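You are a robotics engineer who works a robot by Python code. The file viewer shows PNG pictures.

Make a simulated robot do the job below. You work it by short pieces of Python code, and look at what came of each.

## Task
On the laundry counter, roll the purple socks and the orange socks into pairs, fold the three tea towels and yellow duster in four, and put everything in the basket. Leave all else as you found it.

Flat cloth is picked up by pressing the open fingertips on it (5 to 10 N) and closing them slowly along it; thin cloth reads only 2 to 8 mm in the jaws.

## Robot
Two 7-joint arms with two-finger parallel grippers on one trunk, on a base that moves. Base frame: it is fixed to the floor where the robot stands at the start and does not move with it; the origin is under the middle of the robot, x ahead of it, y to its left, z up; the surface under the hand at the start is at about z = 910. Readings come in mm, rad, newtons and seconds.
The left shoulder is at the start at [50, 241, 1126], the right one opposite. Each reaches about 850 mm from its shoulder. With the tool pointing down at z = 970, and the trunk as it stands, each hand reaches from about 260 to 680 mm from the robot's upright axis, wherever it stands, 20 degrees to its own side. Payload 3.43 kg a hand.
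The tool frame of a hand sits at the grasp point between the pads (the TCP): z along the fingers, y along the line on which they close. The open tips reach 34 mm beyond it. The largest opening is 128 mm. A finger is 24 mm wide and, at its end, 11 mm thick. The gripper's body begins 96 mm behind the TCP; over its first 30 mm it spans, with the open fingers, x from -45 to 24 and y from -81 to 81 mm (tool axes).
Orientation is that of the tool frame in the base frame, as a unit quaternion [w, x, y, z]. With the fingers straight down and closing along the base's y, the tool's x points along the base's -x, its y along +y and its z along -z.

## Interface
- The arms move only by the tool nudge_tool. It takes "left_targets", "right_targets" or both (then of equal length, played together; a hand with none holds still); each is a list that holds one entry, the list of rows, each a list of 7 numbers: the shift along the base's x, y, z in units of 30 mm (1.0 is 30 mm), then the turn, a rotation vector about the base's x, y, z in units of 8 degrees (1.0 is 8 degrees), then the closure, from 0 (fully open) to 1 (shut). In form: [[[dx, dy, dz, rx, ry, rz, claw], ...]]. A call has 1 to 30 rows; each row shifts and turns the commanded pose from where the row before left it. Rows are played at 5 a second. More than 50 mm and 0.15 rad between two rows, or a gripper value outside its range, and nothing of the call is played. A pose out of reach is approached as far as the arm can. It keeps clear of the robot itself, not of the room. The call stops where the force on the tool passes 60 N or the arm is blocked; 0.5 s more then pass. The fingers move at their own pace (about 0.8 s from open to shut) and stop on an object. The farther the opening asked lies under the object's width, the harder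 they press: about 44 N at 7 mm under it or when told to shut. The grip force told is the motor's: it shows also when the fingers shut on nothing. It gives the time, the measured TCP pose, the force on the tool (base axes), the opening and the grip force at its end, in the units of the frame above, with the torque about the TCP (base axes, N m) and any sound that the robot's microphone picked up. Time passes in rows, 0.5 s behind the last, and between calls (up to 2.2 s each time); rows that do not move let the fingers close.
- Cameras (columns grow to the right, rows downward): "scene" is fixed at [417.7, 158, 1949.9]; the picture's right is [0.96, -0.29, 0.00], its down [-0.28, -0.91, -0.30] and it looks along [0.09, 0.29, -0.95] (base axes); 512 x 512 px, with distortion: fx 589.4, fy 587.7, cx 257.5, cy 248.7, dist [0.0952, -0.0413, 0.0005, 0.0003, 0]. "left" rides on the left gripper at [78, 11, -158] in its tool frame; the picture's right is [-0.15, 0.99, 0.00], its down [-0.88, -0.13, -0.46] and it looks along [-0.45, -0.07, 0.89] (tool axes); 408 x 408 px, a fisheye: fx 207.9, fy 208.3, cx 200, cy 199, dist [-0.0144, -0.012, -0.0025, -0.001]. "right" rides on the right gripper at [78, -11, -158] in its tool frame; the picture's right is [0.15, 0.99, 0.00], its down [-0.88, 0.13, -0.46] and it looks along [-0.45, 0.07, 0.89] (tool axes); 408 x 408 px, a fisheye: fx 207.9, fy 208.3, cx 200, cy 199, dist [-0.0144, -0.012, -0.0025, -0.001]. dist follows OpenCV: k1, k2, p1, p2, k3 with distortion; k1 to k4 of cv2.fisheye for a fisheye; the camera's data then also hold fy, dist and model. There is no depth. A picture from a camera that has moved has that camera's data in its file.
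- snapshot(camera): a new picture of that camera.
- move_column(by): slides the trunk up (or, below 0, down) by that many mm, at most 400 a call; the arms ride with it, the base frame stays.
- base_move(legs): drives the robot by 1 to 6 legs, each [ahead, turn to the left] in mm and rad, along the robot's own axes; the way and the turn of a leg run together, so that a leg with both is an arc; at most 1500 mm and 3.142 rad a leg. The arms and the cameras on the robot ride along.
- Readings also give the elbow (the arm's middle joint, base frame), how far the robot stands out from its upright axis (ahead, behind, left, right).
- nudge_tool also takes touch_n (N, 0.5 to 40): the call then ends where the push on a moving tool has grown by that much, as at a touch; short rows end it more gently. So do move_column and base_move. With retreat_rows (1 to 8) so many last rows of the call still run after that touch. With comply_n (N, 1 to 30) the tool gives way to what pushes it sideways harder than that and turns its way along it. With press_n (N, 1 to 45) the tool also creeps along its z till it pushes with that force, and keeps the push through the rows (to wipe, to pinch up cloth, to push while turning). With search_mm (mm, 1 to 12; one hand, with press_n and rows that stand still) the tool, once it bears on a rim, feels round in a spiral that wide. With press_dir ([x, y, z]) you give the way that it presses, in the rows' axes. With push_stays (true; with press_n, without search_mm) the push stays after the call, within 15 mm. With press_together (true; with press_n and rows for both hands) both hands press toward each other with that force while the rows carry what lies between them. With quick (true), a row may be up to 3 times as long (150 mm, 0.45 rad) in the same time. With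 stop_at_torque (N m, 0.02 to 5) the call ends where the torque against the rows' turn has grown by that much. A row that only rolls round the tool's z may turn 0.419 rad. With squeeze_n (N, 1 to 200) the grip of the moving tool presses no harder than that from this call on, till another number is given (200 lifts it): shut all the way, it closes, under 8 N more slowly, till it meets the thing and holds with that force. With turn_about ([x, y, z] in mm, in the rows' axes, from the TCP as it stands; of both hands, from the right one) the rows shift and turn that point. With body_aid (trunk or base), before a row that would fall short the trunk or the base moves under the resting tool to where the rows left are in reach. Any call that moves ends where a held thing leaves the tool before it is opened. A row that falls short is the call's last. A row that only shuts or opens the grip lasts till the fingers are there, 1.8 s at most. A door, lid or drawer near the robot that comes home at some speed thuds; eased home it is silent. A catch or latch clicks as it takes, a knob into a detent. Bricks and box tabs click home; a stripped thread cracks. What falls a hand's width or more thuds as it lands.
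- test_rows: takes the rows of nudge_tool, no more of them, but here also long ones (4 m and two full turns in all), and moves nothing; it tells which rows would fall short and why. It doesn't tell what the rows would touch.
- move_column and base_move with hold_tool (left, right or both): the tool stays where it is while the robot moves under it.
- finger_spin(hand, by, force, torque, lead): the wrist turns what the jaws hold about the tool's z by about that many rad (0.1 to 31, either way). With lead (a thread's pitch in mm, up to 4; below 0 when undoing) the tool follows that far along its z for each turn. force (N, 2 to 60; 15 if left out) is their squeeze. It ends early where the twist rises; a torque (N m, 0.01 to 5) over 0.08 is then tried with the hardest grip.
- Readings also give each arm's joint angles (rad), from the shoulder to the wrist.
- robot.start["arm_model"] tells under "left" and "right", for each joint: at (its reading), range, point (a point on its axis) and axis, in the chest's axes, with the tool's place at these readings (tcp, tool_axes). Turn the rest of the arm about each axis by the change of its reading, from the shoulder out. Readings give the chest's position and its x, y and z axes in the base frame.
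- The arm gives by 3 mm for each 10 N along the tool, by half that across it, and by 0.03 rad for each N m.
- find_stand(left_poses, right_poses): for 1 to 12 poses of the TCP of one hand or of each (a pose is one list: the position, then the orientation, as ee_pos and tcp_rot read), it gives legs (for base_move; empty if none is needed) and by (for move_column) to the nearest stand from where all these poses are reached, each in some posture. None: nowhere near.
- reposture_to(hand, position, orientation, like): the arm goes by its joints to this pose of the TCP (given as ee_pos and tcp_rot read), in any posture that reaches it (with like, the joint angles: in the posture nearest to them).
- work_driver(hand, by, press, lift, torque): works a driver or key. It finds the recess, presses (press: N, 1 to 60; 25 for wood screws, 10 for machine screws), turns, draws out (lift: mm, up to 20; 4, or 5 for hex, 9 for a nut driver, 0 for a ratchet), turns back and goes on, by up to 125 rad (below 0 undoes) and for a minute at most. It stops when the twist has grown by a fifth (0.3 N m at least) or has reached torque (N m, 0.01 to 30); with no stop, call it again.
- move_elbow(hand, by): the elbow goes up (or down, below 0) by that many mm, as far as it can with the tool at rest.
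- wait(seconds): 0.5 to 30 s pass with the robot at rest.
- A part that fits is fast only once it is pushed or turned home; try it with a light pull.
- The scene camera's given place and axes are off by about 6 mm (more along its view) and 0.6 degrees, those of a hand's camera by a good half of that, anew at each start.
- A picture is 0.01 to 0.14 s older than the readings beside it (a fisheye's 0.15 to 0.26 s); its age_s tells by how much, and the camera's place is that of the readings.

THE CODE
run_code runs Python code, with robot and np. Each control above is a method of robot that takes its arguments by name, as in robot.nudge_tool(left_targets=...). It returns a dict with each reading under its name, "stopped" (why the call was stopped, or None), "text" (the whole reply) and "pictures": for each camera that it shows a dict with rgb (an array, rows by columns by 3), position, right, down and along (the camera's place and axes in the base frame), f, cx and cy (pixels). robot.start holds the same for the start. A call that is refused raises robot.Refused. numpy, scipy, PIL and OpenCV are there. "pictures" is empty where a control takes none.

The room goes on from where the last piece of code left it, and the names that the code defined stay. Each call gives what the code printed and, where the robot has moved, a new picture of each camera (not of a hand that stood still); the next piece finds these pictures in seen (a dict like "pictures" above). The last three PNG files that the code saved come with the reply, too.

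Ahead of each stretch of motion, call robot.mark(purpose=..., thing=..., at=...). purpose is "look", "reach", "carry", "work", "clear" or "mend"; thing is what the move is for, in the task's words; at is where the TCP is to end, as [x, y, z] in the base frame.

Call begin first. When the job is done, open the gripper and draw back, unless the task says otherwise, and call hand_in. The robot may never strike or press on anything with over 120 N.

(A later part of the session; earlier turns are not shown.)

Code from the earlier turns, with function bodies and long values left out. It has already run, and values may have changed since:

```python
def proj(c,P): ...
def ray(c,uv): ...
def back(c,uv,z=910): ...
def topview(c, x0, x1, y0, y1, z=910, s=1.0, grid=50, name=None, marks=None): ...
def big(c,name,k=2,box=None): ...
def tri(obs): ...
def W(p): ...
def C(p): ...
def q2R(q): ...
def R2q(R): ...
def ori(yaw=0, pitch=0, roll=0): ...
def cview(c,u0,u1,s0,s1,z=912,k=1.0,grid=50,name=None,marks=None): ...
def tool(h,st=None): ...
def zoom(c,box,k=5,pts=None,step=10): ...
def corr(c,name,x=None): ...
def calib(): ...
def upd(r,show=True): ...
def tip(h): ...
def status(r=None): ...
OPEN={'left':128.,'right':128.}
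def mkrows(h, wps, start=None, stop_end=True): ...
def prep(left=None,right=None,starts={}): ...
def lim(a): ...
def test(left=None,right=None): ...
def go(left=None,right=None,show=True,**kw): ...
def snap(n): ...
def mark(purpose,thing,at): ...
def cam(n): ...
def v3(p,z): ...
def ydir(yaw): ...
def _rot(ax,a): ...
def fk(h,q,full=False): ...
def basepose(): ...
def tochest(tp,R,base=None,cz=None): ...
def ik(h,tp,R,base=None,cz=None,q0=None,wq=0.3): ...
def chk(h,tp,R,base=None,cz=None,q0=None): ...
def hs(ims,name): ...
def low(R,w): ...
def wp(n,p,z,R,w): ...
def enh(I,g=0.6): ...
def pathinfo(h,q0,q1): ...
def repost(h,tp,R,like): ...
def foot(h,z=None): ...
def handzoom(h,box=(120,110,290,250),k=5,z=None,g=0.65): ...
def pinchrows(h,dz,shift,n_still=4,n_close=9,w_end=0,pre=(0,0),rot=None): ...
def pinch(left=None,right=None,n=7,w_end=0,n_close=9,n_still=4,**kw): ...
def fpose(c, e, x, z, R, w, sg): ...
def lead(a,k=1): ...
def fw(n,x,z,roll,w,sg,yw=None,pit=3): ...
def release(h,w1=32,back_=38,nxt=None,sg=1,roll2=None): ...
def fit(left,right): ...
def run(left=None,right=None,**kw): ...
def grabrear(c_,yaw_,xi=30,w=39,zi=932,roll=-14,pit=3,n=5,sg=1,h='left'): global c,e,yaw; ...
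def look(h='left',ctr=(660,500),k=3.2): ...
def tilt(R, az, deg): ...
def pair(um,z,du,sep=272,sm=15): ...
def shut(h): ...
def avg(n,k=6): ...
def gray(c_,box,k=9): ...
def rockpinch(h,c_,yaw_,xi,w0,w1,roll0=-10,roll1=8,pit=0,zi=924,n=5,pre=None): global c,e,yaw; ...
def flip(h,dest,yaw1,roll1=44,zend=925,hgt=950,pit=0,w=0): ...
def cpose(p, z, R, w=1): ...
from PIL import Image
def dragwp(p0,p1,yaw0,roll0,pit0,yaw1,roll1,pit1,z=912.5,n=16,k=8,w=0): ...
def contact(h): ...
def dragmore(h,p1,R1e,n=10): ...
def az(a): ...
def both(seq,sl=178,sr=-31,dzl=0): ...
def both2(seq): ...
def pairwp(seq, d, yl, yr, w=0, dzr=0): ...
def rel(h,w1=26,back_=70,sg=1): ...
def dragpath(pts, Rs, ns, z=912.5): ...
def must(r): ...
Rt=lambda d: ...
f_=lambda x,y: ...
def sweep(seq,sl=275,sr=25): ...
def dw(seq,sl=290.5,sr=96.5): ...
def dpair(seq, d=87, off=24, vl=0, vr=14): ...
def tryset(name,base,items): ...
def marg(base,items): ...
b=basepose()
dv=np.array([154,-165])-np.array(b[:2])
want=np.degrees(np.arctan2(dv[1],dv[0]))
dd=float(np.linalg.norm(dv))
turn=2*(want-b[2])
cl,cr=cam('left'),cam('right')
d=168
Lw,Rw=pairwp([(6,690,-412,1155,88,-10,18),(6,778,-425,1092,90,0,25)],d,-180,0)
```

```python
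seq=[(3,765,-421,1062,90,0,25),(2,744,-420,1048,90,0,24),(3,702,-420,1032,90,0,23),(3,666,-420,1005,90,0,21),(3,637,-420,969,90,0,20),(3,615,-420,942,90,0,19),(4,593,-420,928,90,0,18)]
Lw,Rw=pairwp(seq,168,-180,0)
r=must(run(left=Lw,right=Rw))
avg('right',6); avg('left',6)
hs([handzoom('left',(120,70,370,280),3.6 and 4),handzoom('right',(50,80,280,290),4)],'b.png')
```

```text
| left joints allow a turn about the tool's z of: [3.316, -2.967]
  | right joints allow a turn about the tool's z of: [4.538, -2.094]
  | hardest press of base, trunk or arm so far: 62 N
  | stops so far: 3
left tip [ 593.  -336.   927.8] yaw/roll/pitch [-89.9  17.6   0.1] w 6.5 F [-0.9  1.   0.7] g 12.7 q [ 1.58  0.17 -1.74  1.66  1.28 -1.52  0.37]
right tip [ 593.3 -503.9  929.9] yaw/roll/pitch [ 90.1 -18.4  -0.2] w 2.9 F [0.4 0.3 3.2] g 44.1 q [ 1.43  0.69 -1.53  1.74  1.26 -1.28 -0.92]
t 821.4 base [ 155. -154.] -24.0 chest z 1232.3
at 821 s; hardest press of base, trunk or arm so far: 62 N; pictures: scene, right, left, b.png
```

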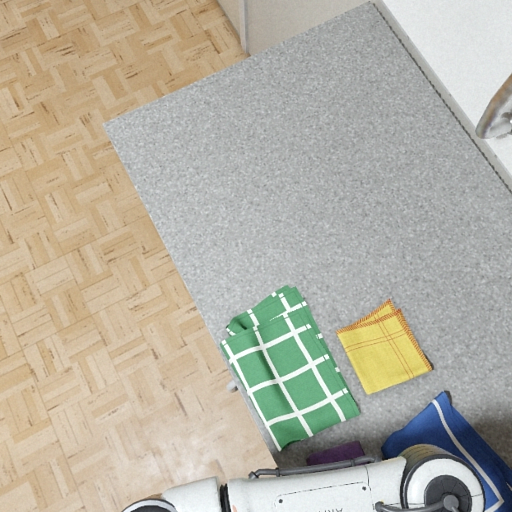

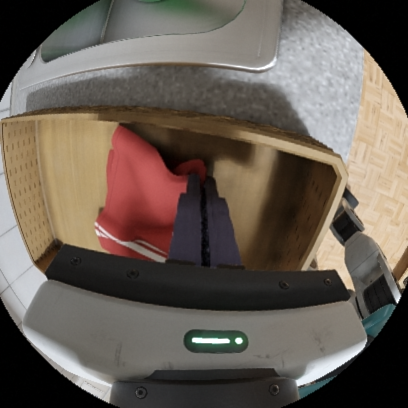

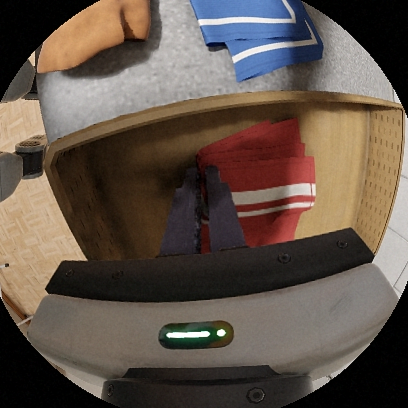

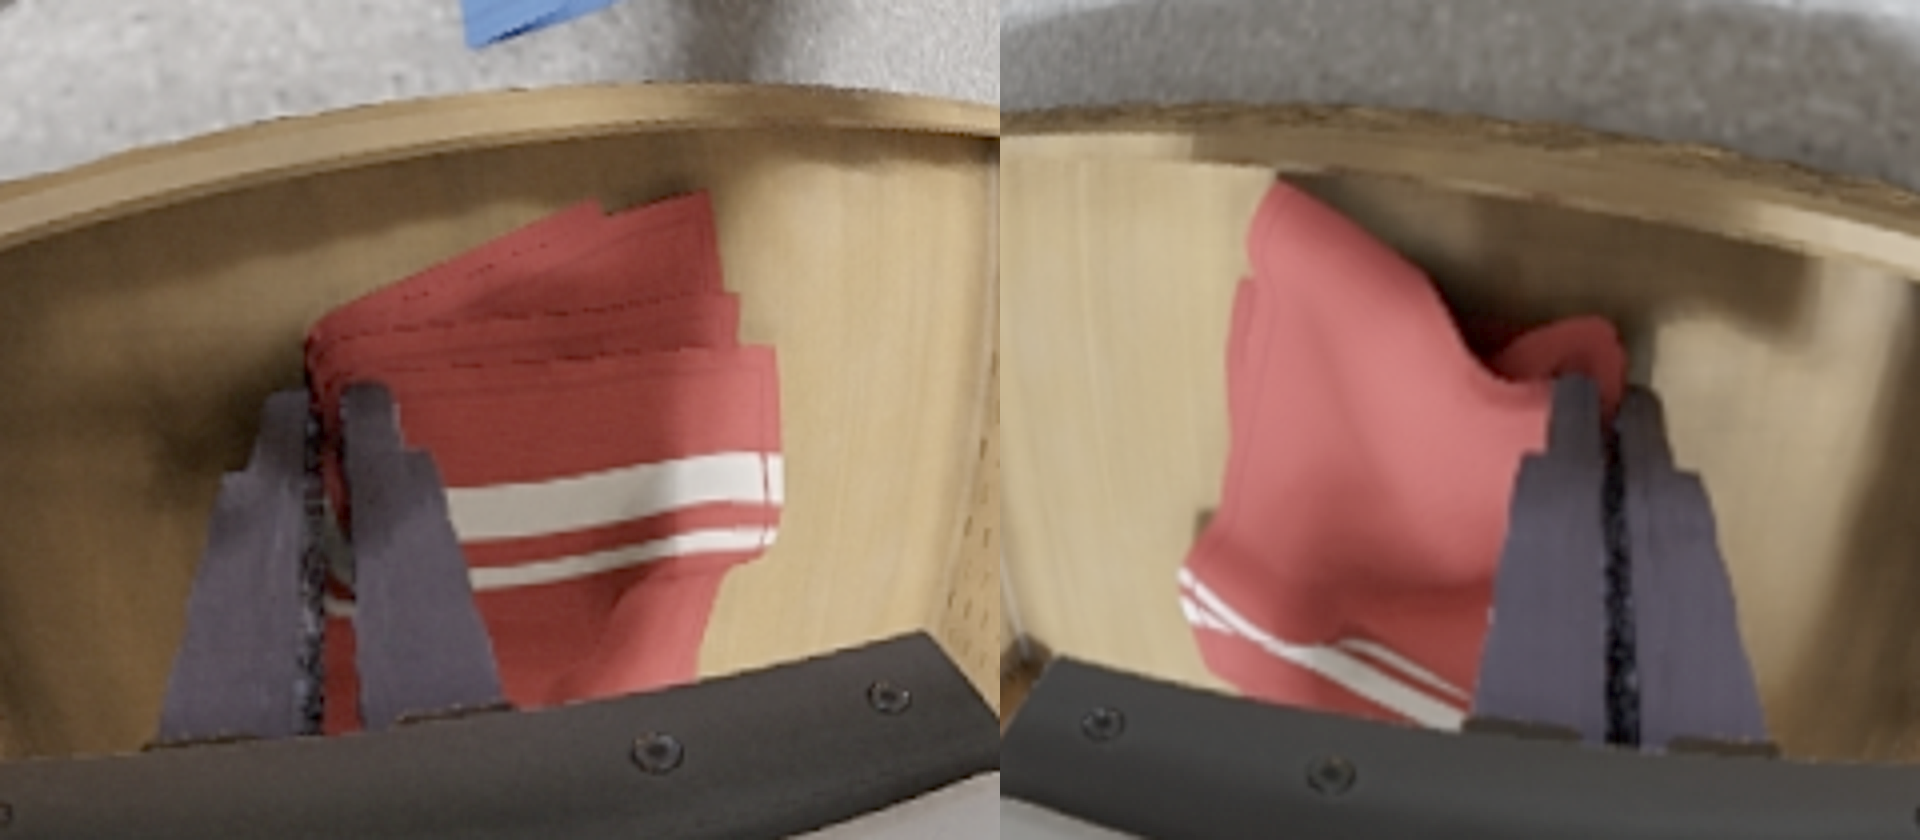

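```python
Lw=rel('left',26,60,1); Rw=rel('right',24,60,-1)
a=Lw[0][1]; b=Rw[0][1]
Lw=[Lw[0],(4,a+[-30,0,40],None,30),(6,(560,-315,1065),tilt(ori(-90),0,12),50)]
Rw=[Rw[0],(4,b+[-26,0,40],None,28),(6,(560,-500,1065),tilt(ori(90),0,12),50)]
mark('clear','red tea towel',(560,-315,1065))
r=must(run(left=Lw,right=Rw,ld=1))
avg('right',10); avg('left',10)
hs([enh(cview(cam('left'),500,780,-580,-260,z=921,k=3,grid=50),.7),enh(cview(cam('right'),500,780,-580,-260,z=921,k=3,grid=50),.7)],'a.png')
hs([handzoom('left',(150,90,350,270),4),handzoom('right',(60,90,260,270),4)],'b.png')
```

```text
| left joints allow a turn about the tool's z of: [3.316, -2.618]
  | right joints allow a turn about the tool's z of: [3.84, -1.92]
  | hardest press of base, trunk or arm so far: 62 N
  | stops so far: 3
left tip [ 560.6 -315.4 1065.5] yaw/roll/pitch [-90.1  12.2  -0.1] w 49.9 F [-0.3  1.5 -0.2] g 0.0 q [ 1.78  0.23 -1.5   1.72  1.59 -1.73  0.33]
right tip [ 559.5 -499.3 1063.1] yaw/roll/pitch [ 89.9 -11.9   0.2] w 49.9 F [ 0.2  0.8 -1.1] g 0.1 q [ 1.67  0.67 -1.4   1.72  1.56 -1.62 -0.94]
t 824.8 base [ 155. -154.] -24.0 chest z 1232.3
at 825 s; hardest press of base, trunk or arm so far: 62 N; pictures: scene, right, left, a.png, b.png
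```

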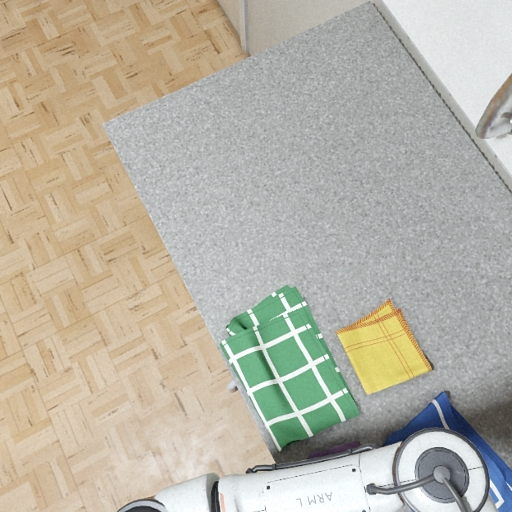

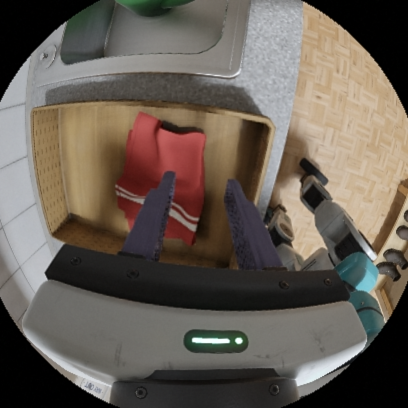

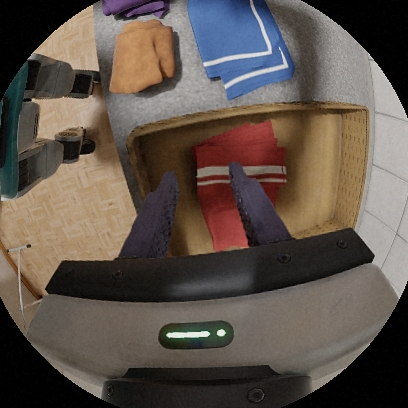

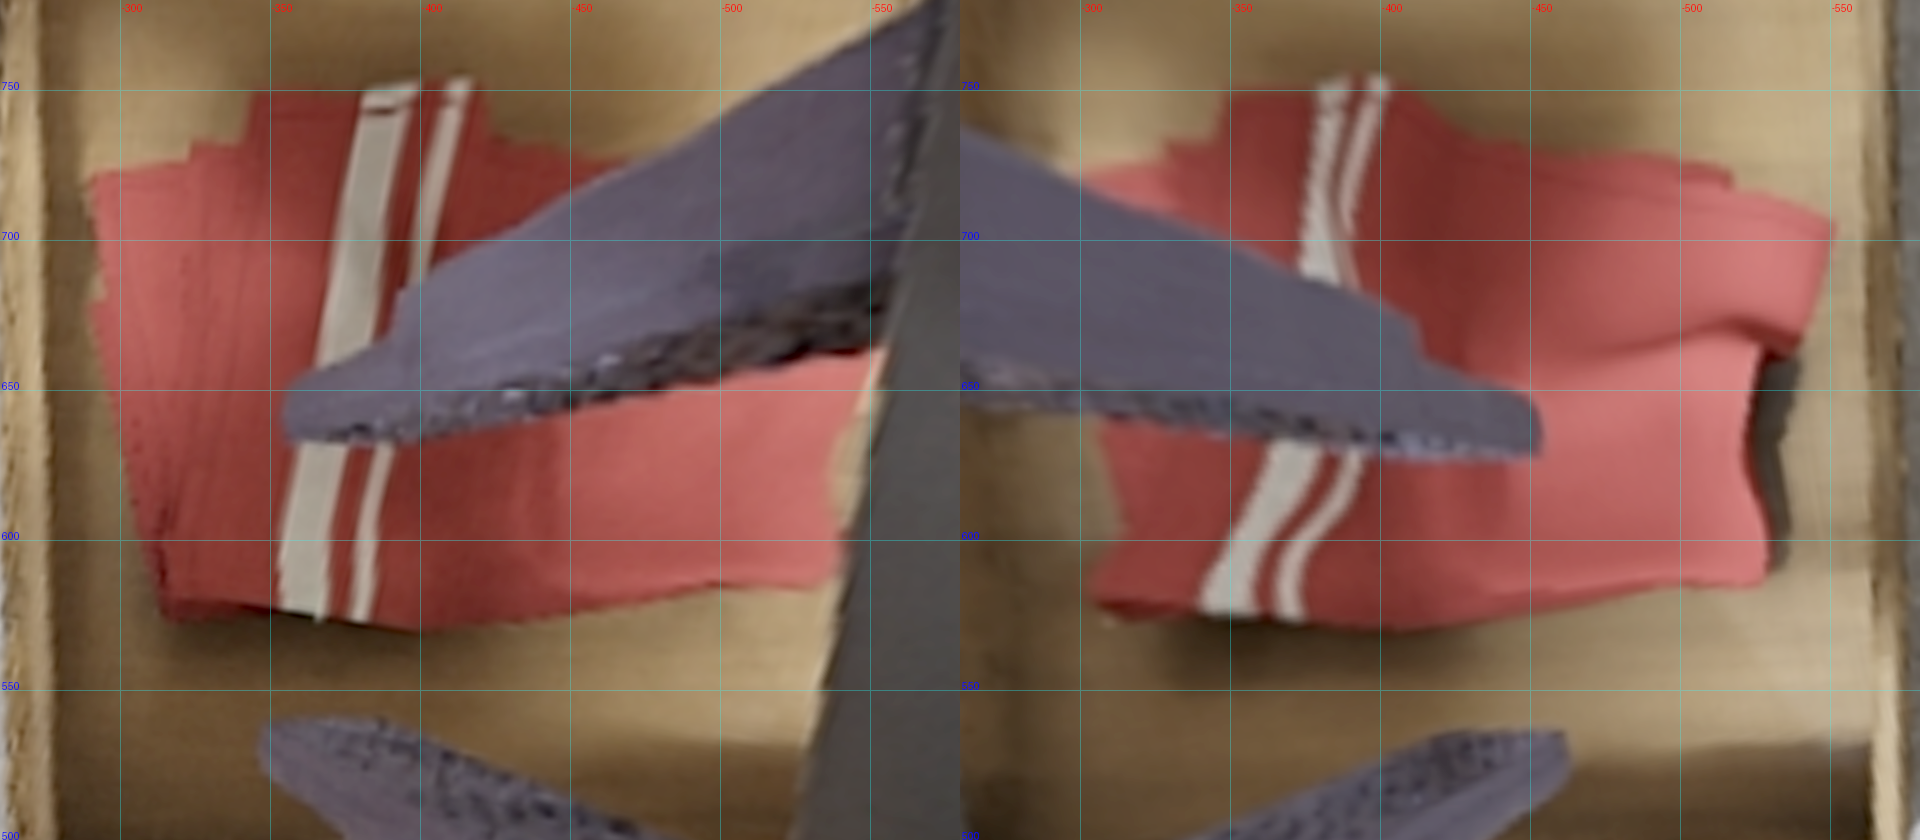

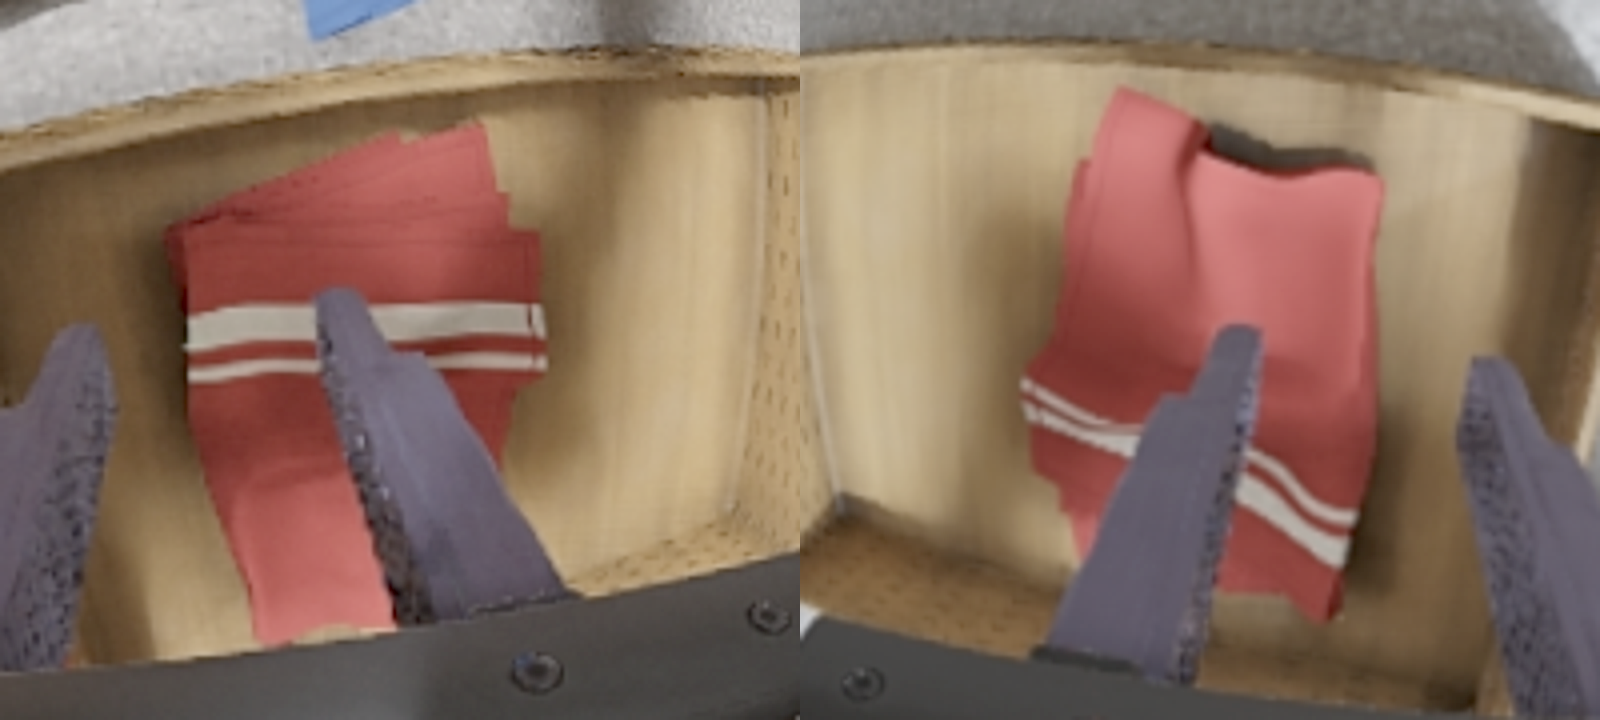

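```python
RLm=tilt(ori(-90),0,4)
mark('mend','red tea towel',(589,-336,920))
r=must(run(left=[(6,(586,-334,985),RLm,54),(4,(589,-336,948),RLm,54)]))
avg('left',10)
hs([enh(cview(cam('left'),530,780,-420,-260,z=920,k=4,grid=20,marks=C(foot('left',917))),.6),enh(handzoom('left',(140,90,350,270),5),.9)],'a.png')
```

```text
| left joints allow a turn about the tool's z of: [3.142, -2.793]
  | hardest press of base, trunk or arm so far: 62 N
  | stops so far: 3
left tip [ 588.9 -336.2  947.9] yaw/roll/pitch [-90.    4.1  -0.1] w 52.8 F [-0.1  1.2 -0.8] g 0.0 q [ 1.56  0.21 -1.6   1.51  1.49 -1.55  0.15]
right tip [ 559.3 -499.7 1063. ] yaw/roll/pitch [ 89.9 -11.9   0.2] w 49.9 F [ 0.3  1.  -1.5] g 0.2 q [ 1.67  0.67 -1.4   1.72  1.56 -1.62 -0.94]
t 827.3 base [ 155. -154.] -24.0 chest z 1232.1
at 827 s; hardest press of base, trunk or arm so far: 62 N; pictures: scene, left, a.png
```

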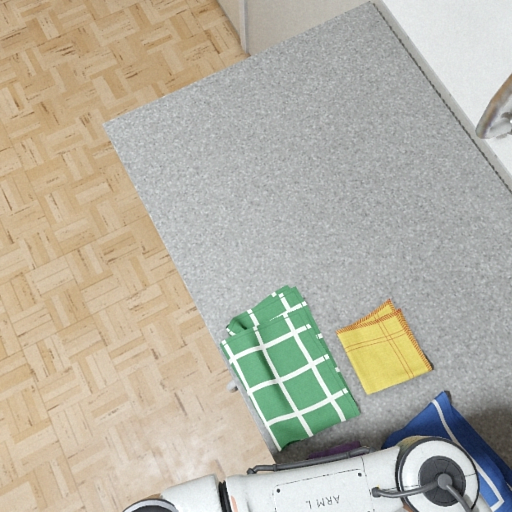

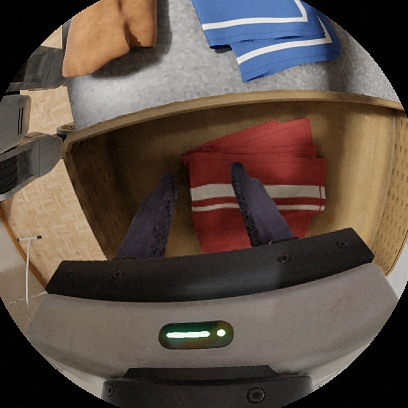

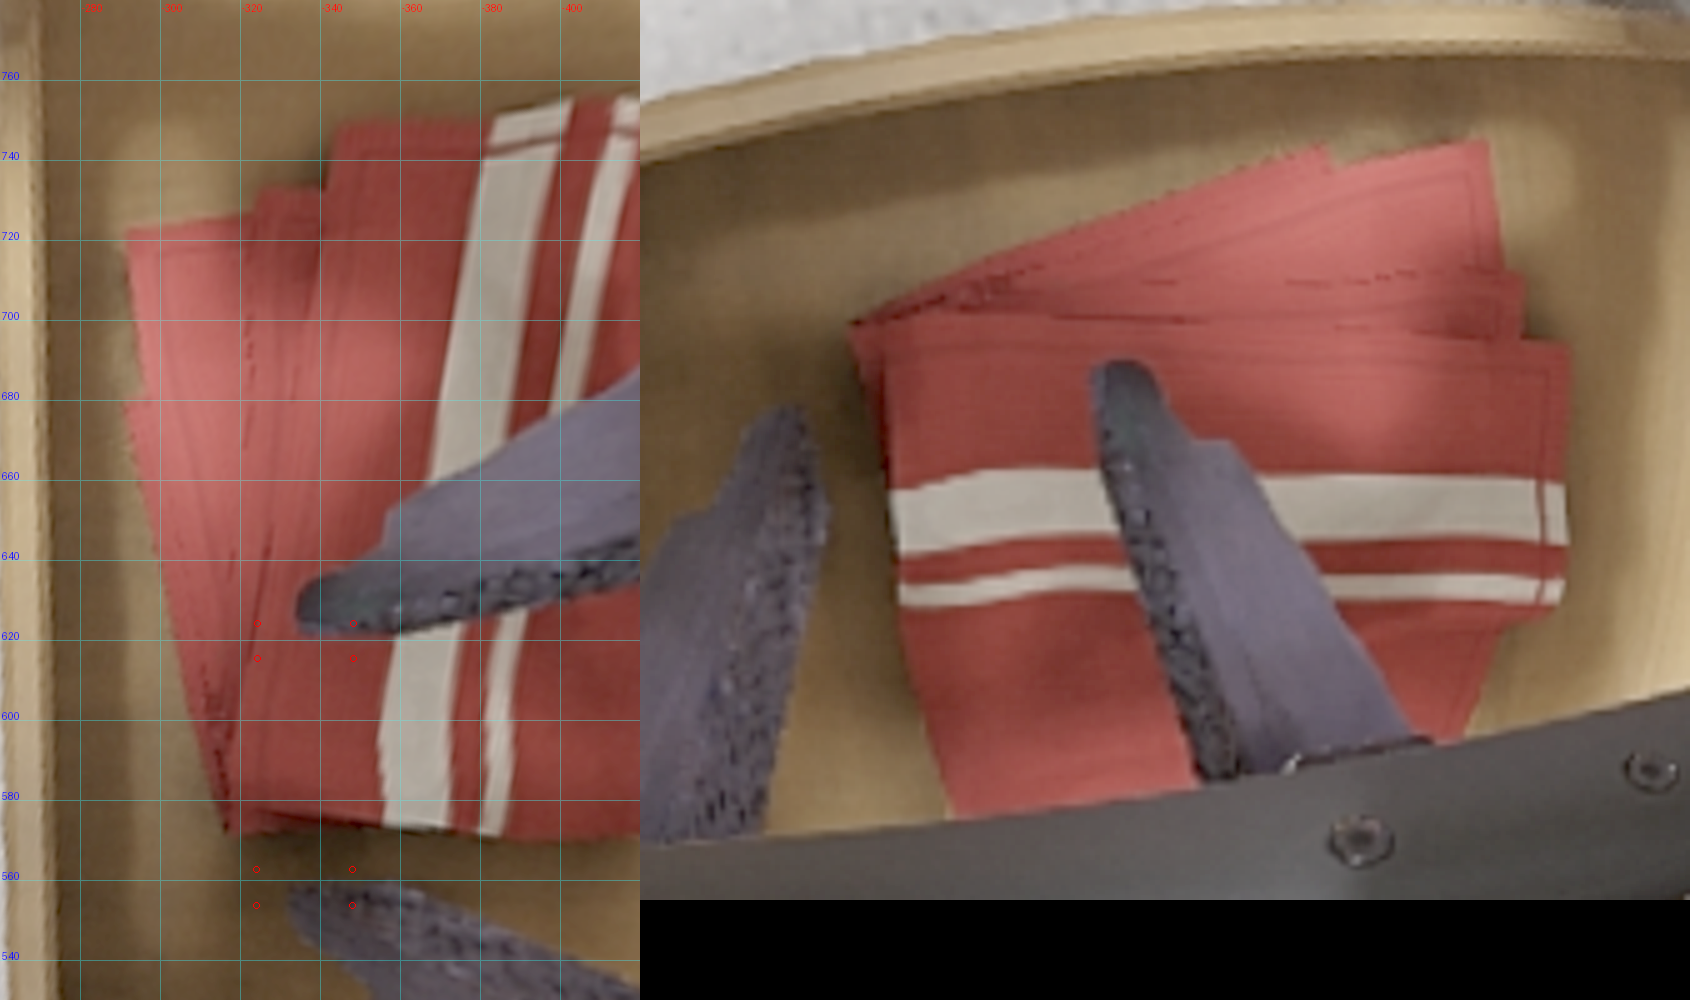

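```python
r=must(run(left=[(4,(594,-336,929),RLm,53)],show=False))
r=pinch(left=(-8,(-22,0)),n=5,n_still=3,n_close=9,w_end=9)
avg('left',10); avg('right',8)
hs([enh(cview(cam('left'),530,780,-420,-260,z=920,k=4,grid=20),.6),enh(cview(cam('right'),530,780,-580,-280,z=920,k=4,grid=20),.6)],'a.png')
```

```text
STOPPED: stopped in row 15 (left hand): the held thing left the tool; the commanded pose is now the measured one
  | left joints allow a turn about the tool's z of: [3.142, -2.793]
  | hardest press of base, trunk or arm so far: 62 N
  | stops so far: 3
  | stopped in row 15 (left hand): the held thing left the tool; the commanded pose is now the measured one
left tip [ 573.9 -337.1  919.7] yaw/roll/pitch [-89.8   4.2   0.4] w 7.5 F [-0.3  2.5  1.2] g 3.2 q [ 1.5   0.21 -1.62  1.56  1.43 -1.51  0.2 ]
right tip [ 559.1 -499.6 1063.1] yaw/roll/pitch [ 89.9 -11.9   0.2] w 49.9 F [ 0.1  1.1 -1.1] g 0.0 q [ 1.67  0.67 -1.4   1.72  1.56 -1.62 -0.94]
t 832.0 base [ 155. -154.] -24.0 chest z 1232.0
at 832 s; hardest press of base, trunk or arm so far: 62 N; pictures: scene, left, a.png
```

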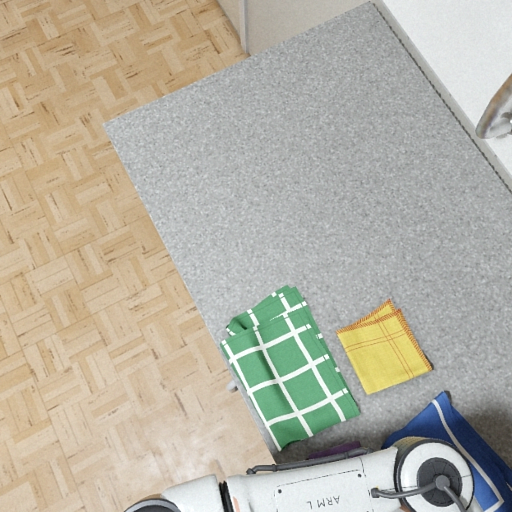

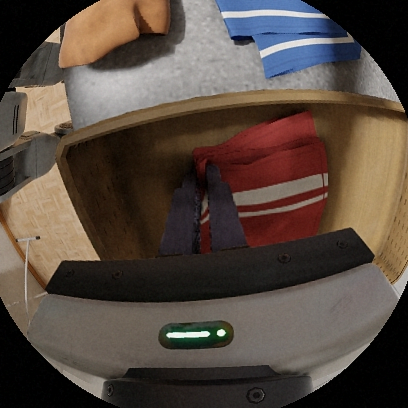

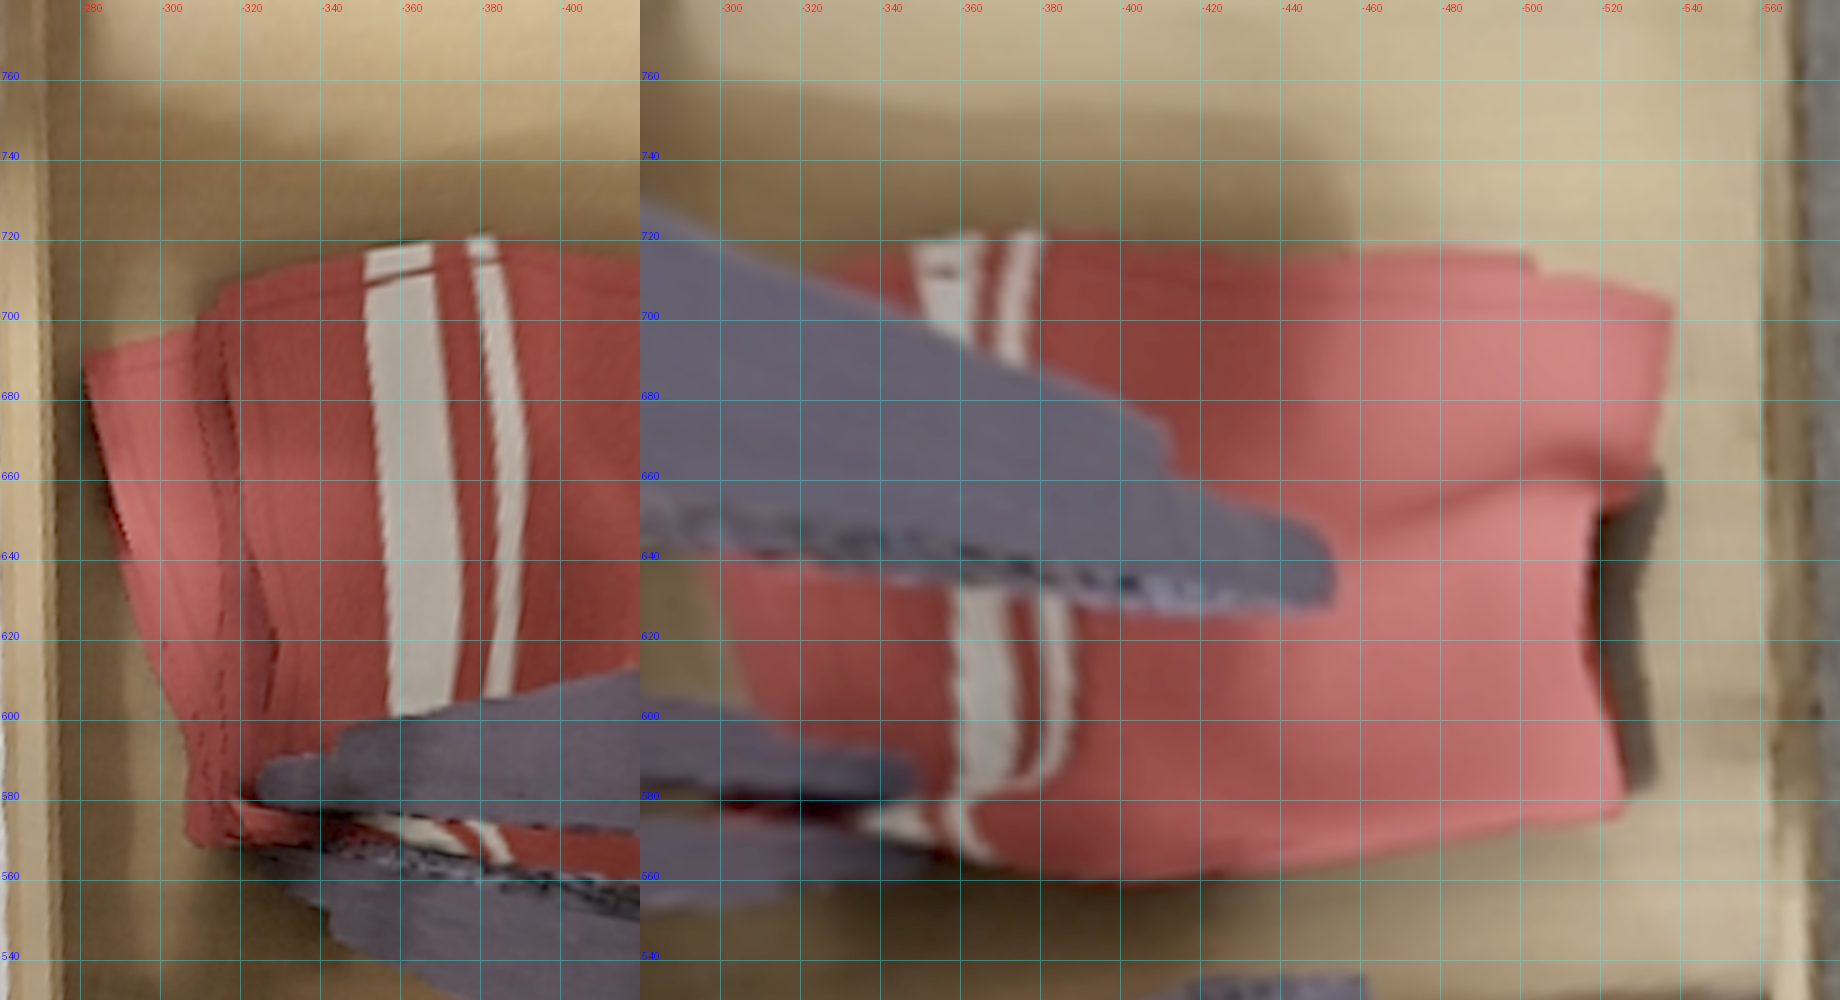

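```python
OPEN['left']=7.5
t0_=tip('left')
r=must(run(left=[(3,t0_+[-8,0,1],ori(-90),24),(3,t0_+[-16,0,28],None,24),(5,(585,-322,1015),tilt(ori(-90),0,4),50)],ld=1))
avg('left',10); avg('right',8)
hs([enh(cview(cam('left'),520,780,-420,-260,z=920,k=4,grid=20),.6),enh(cview(cam('right'),520,780,-580,-280,z=920,k=4,grid=20),.6)],'a.png')
enh(handzoom('left',(140,90,350,270),6),.9).save('b.png')
```

```text
| left joints allow a turn about the tool's z of: [3.142, -2.793]
  | hardest press of base, trunk or arm so far: 62 N
  | stops so far: 3
left tip [ 585.3 -322.1 1017.2] yaw/roll/pitch [-89.9   3.9   0.1] w 50.2 F [-0.1  2.  -0.9] g 0.0 q [ 1.66  0.26 -1.51  1.57  1.58 -1.67  0.16]
right tip [ 559.4 -499.7 1063. ] yaw/roll/pitch [ 89.9 -11.9   0.2] w 49.9 F [-0.   1.3 -1. ] g 0.1 q [ 1.67  0.67 -1.4   1.72  1.56 -1.62 -0.94]
t 834.6 base [ 155. -154.] -24.0 chest z 1232.3
at 835 s; hardest press of base, trunk or arm so far: 62 N; pictures: scene, left, a.png, b.png
```

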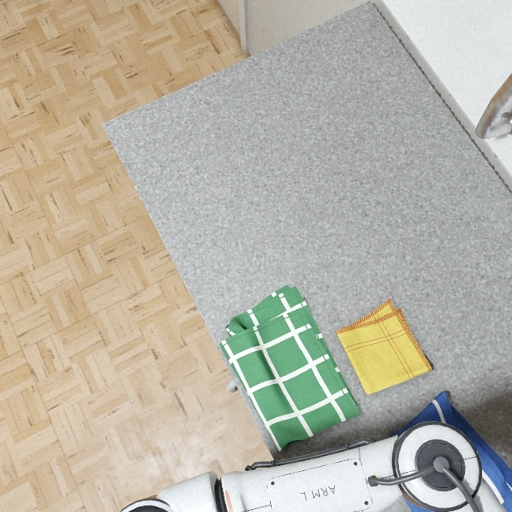

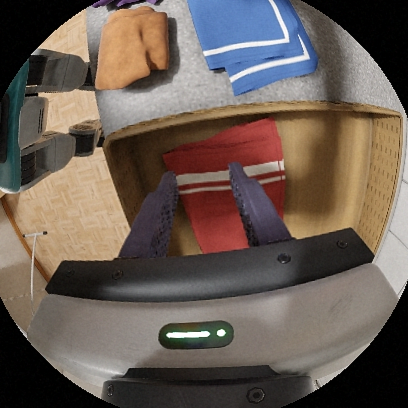

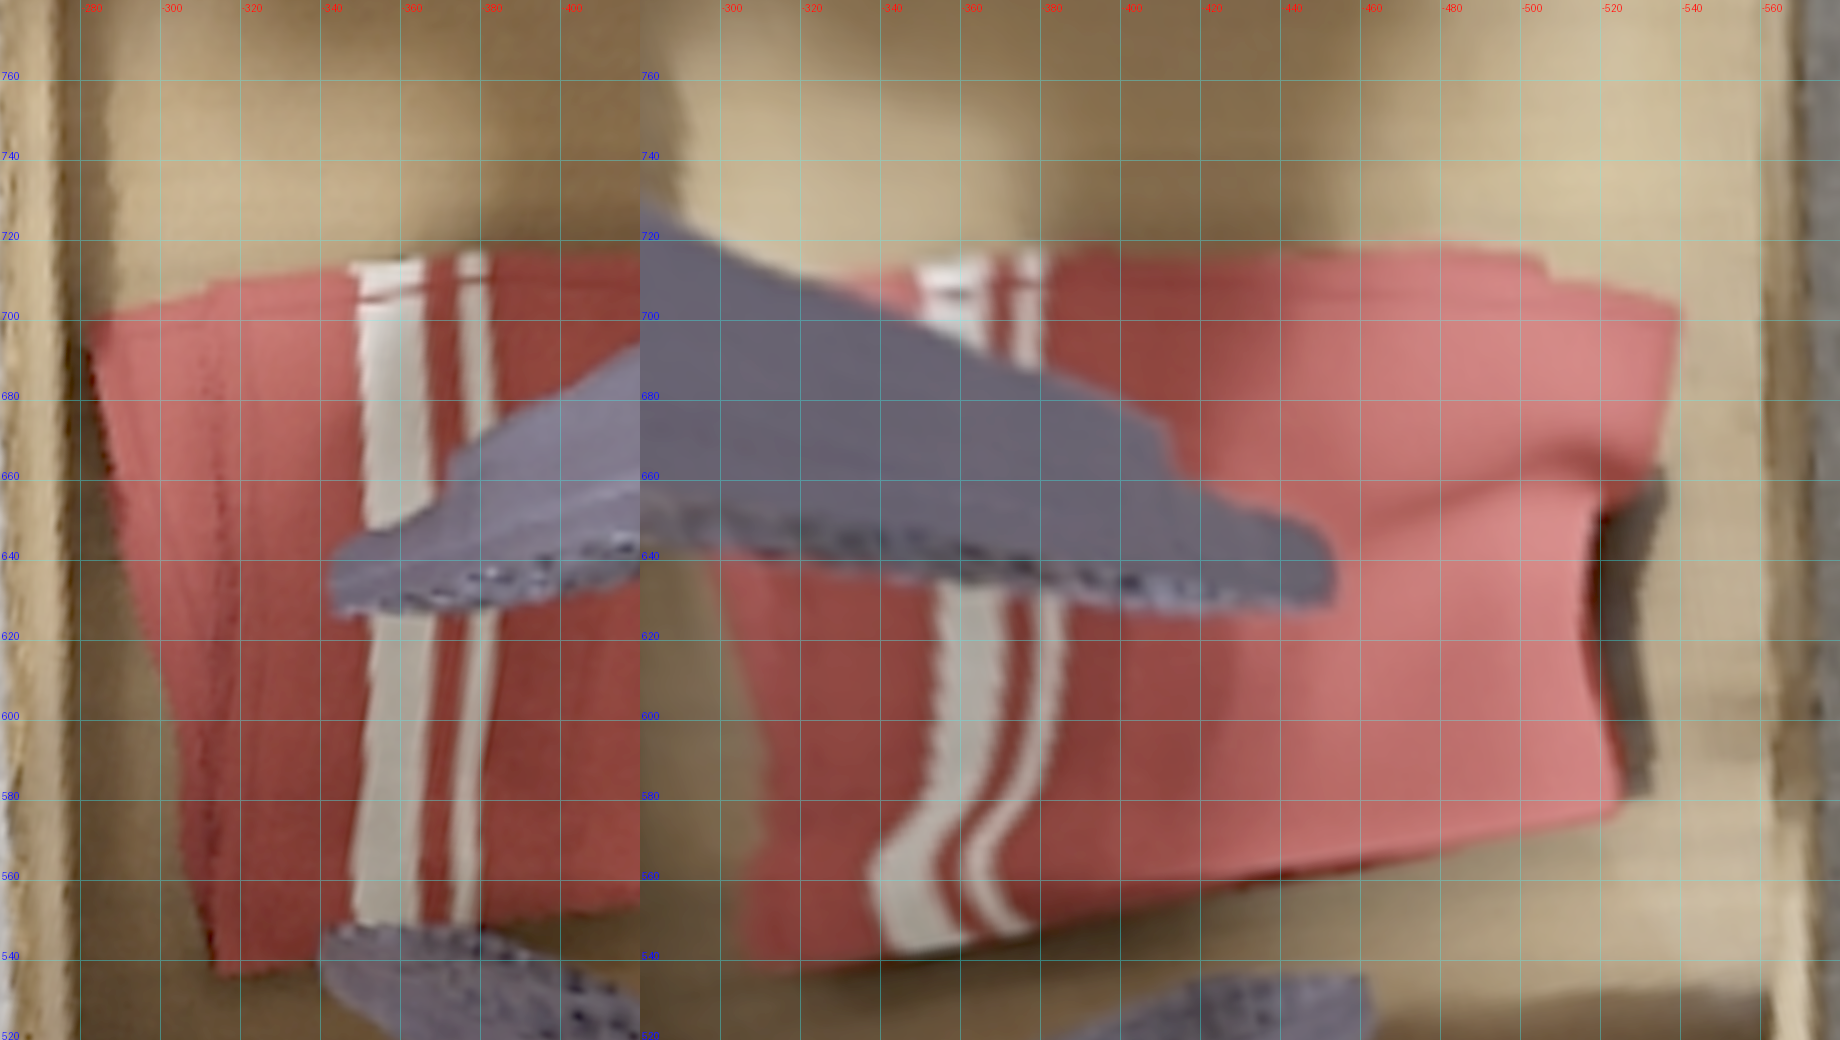

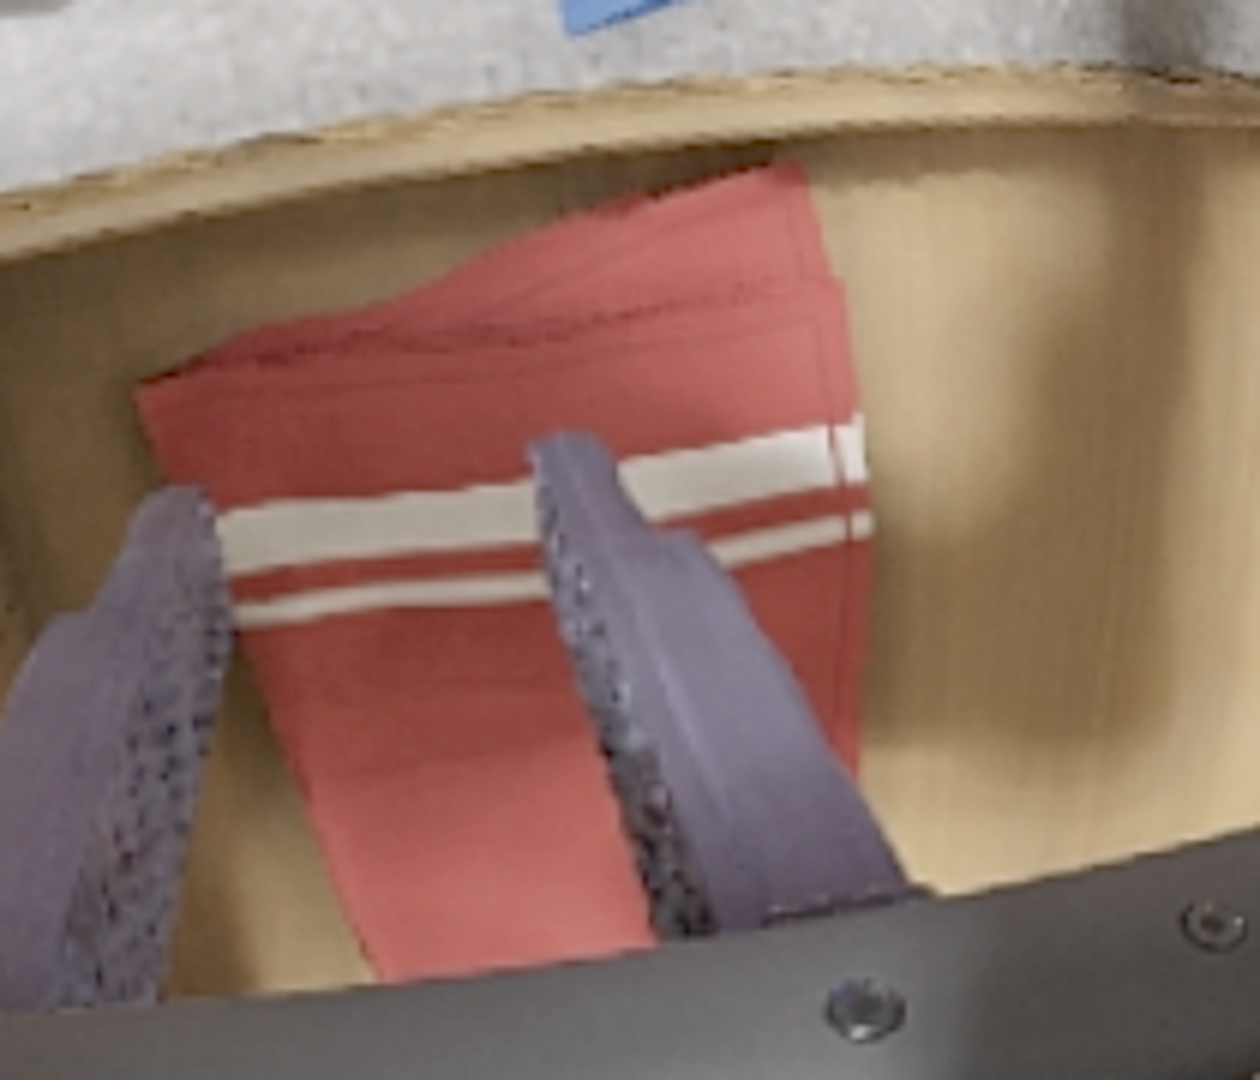

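```python
mark('reach','green tea towel',(474,248,950))
r=must(upd(robot.base_move(legs=[[0,float(np.radians(67))]]),show=False))
status()
RLr=tilt(ori(-88),2,3); RRr=tilt(ori(92),2,3)
r=must(run(left=[(8,(478,252,990),RLr,58),(4,(474,249,955),RLr,58)],right=[(8,(484,76,1000),RRr,48),(4,(476,80,955),RRr,48)]))
avg('right',8); avg('scene',6); avg('left',8)
A=enh(cview(cam('left'),420,570,180,320,z=915,k=6,grid=20,marks=C(foot('left',912))),.7);B=enh(cview(cam('right'),420,570,10,150,z=915,k=6,grid=20,marks=C(foot('right',912))),.7)
hs([A,B],'a.png')
hs([handzoom('left',(120,100,320,270),4),handzoom('right',(90,100,290,270),4)],'b.png')
```

```text
left tip [ 455.7  195.  1017.1] yaw/roll/pitch [-20.   4.   0.] w 50.2 F [-0.7  1.3 -0.6] g 0.1 q [ 1.66  0.26 -1.51  1.57  1.58 -1.67  0.16]
right tip [ 614.1  109.6 1063. ] yaw/roll/pitch [ 1.599e+02 -1.190e+01  1.000e-01] w 49.9 F [-0.3  0.7 -0.6] g 0.0 q [ 1.67  0.67 -1.4   1.72  1.56 -1.62 -0.94]
t 838.2 base [ 153. -155.] 45.8 chest z 1232.3
  | left joints allow a turn about the tool's z of: [1.745, -4.189]
  | right joints allow a turn about the tool's z of: [2.269, -3.665]
  | hardest press of base, trunk or arm so far: 62 N
  | stops so far: 3
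left tip [473.6 249.7 956.5] yaw/roll/pitch [-87.9   3.   -0.2] w 56.4 F [-0.8  0.1 -0.5] g 0.0 q [ 1.53  0.3  -1.53  1.41  1.51 -1.54 -1.24]
right tip [476.1  80.2 956.8] yaw/roll/pitch [92.  -3.2  0. ] w 49.9 F [-0.6  0.6 -1.5] g 0.0 q [ 1.53  0.45 -1.54  1.93  1.49 -1.63  0.68]
t 841.9 base [ 153. -154.] 45.8 chest z 1232.3
at 842 s; hardest press of base, trunk or arm so far: 62 N; pictures: scene, right, left, a.png, b.png
```

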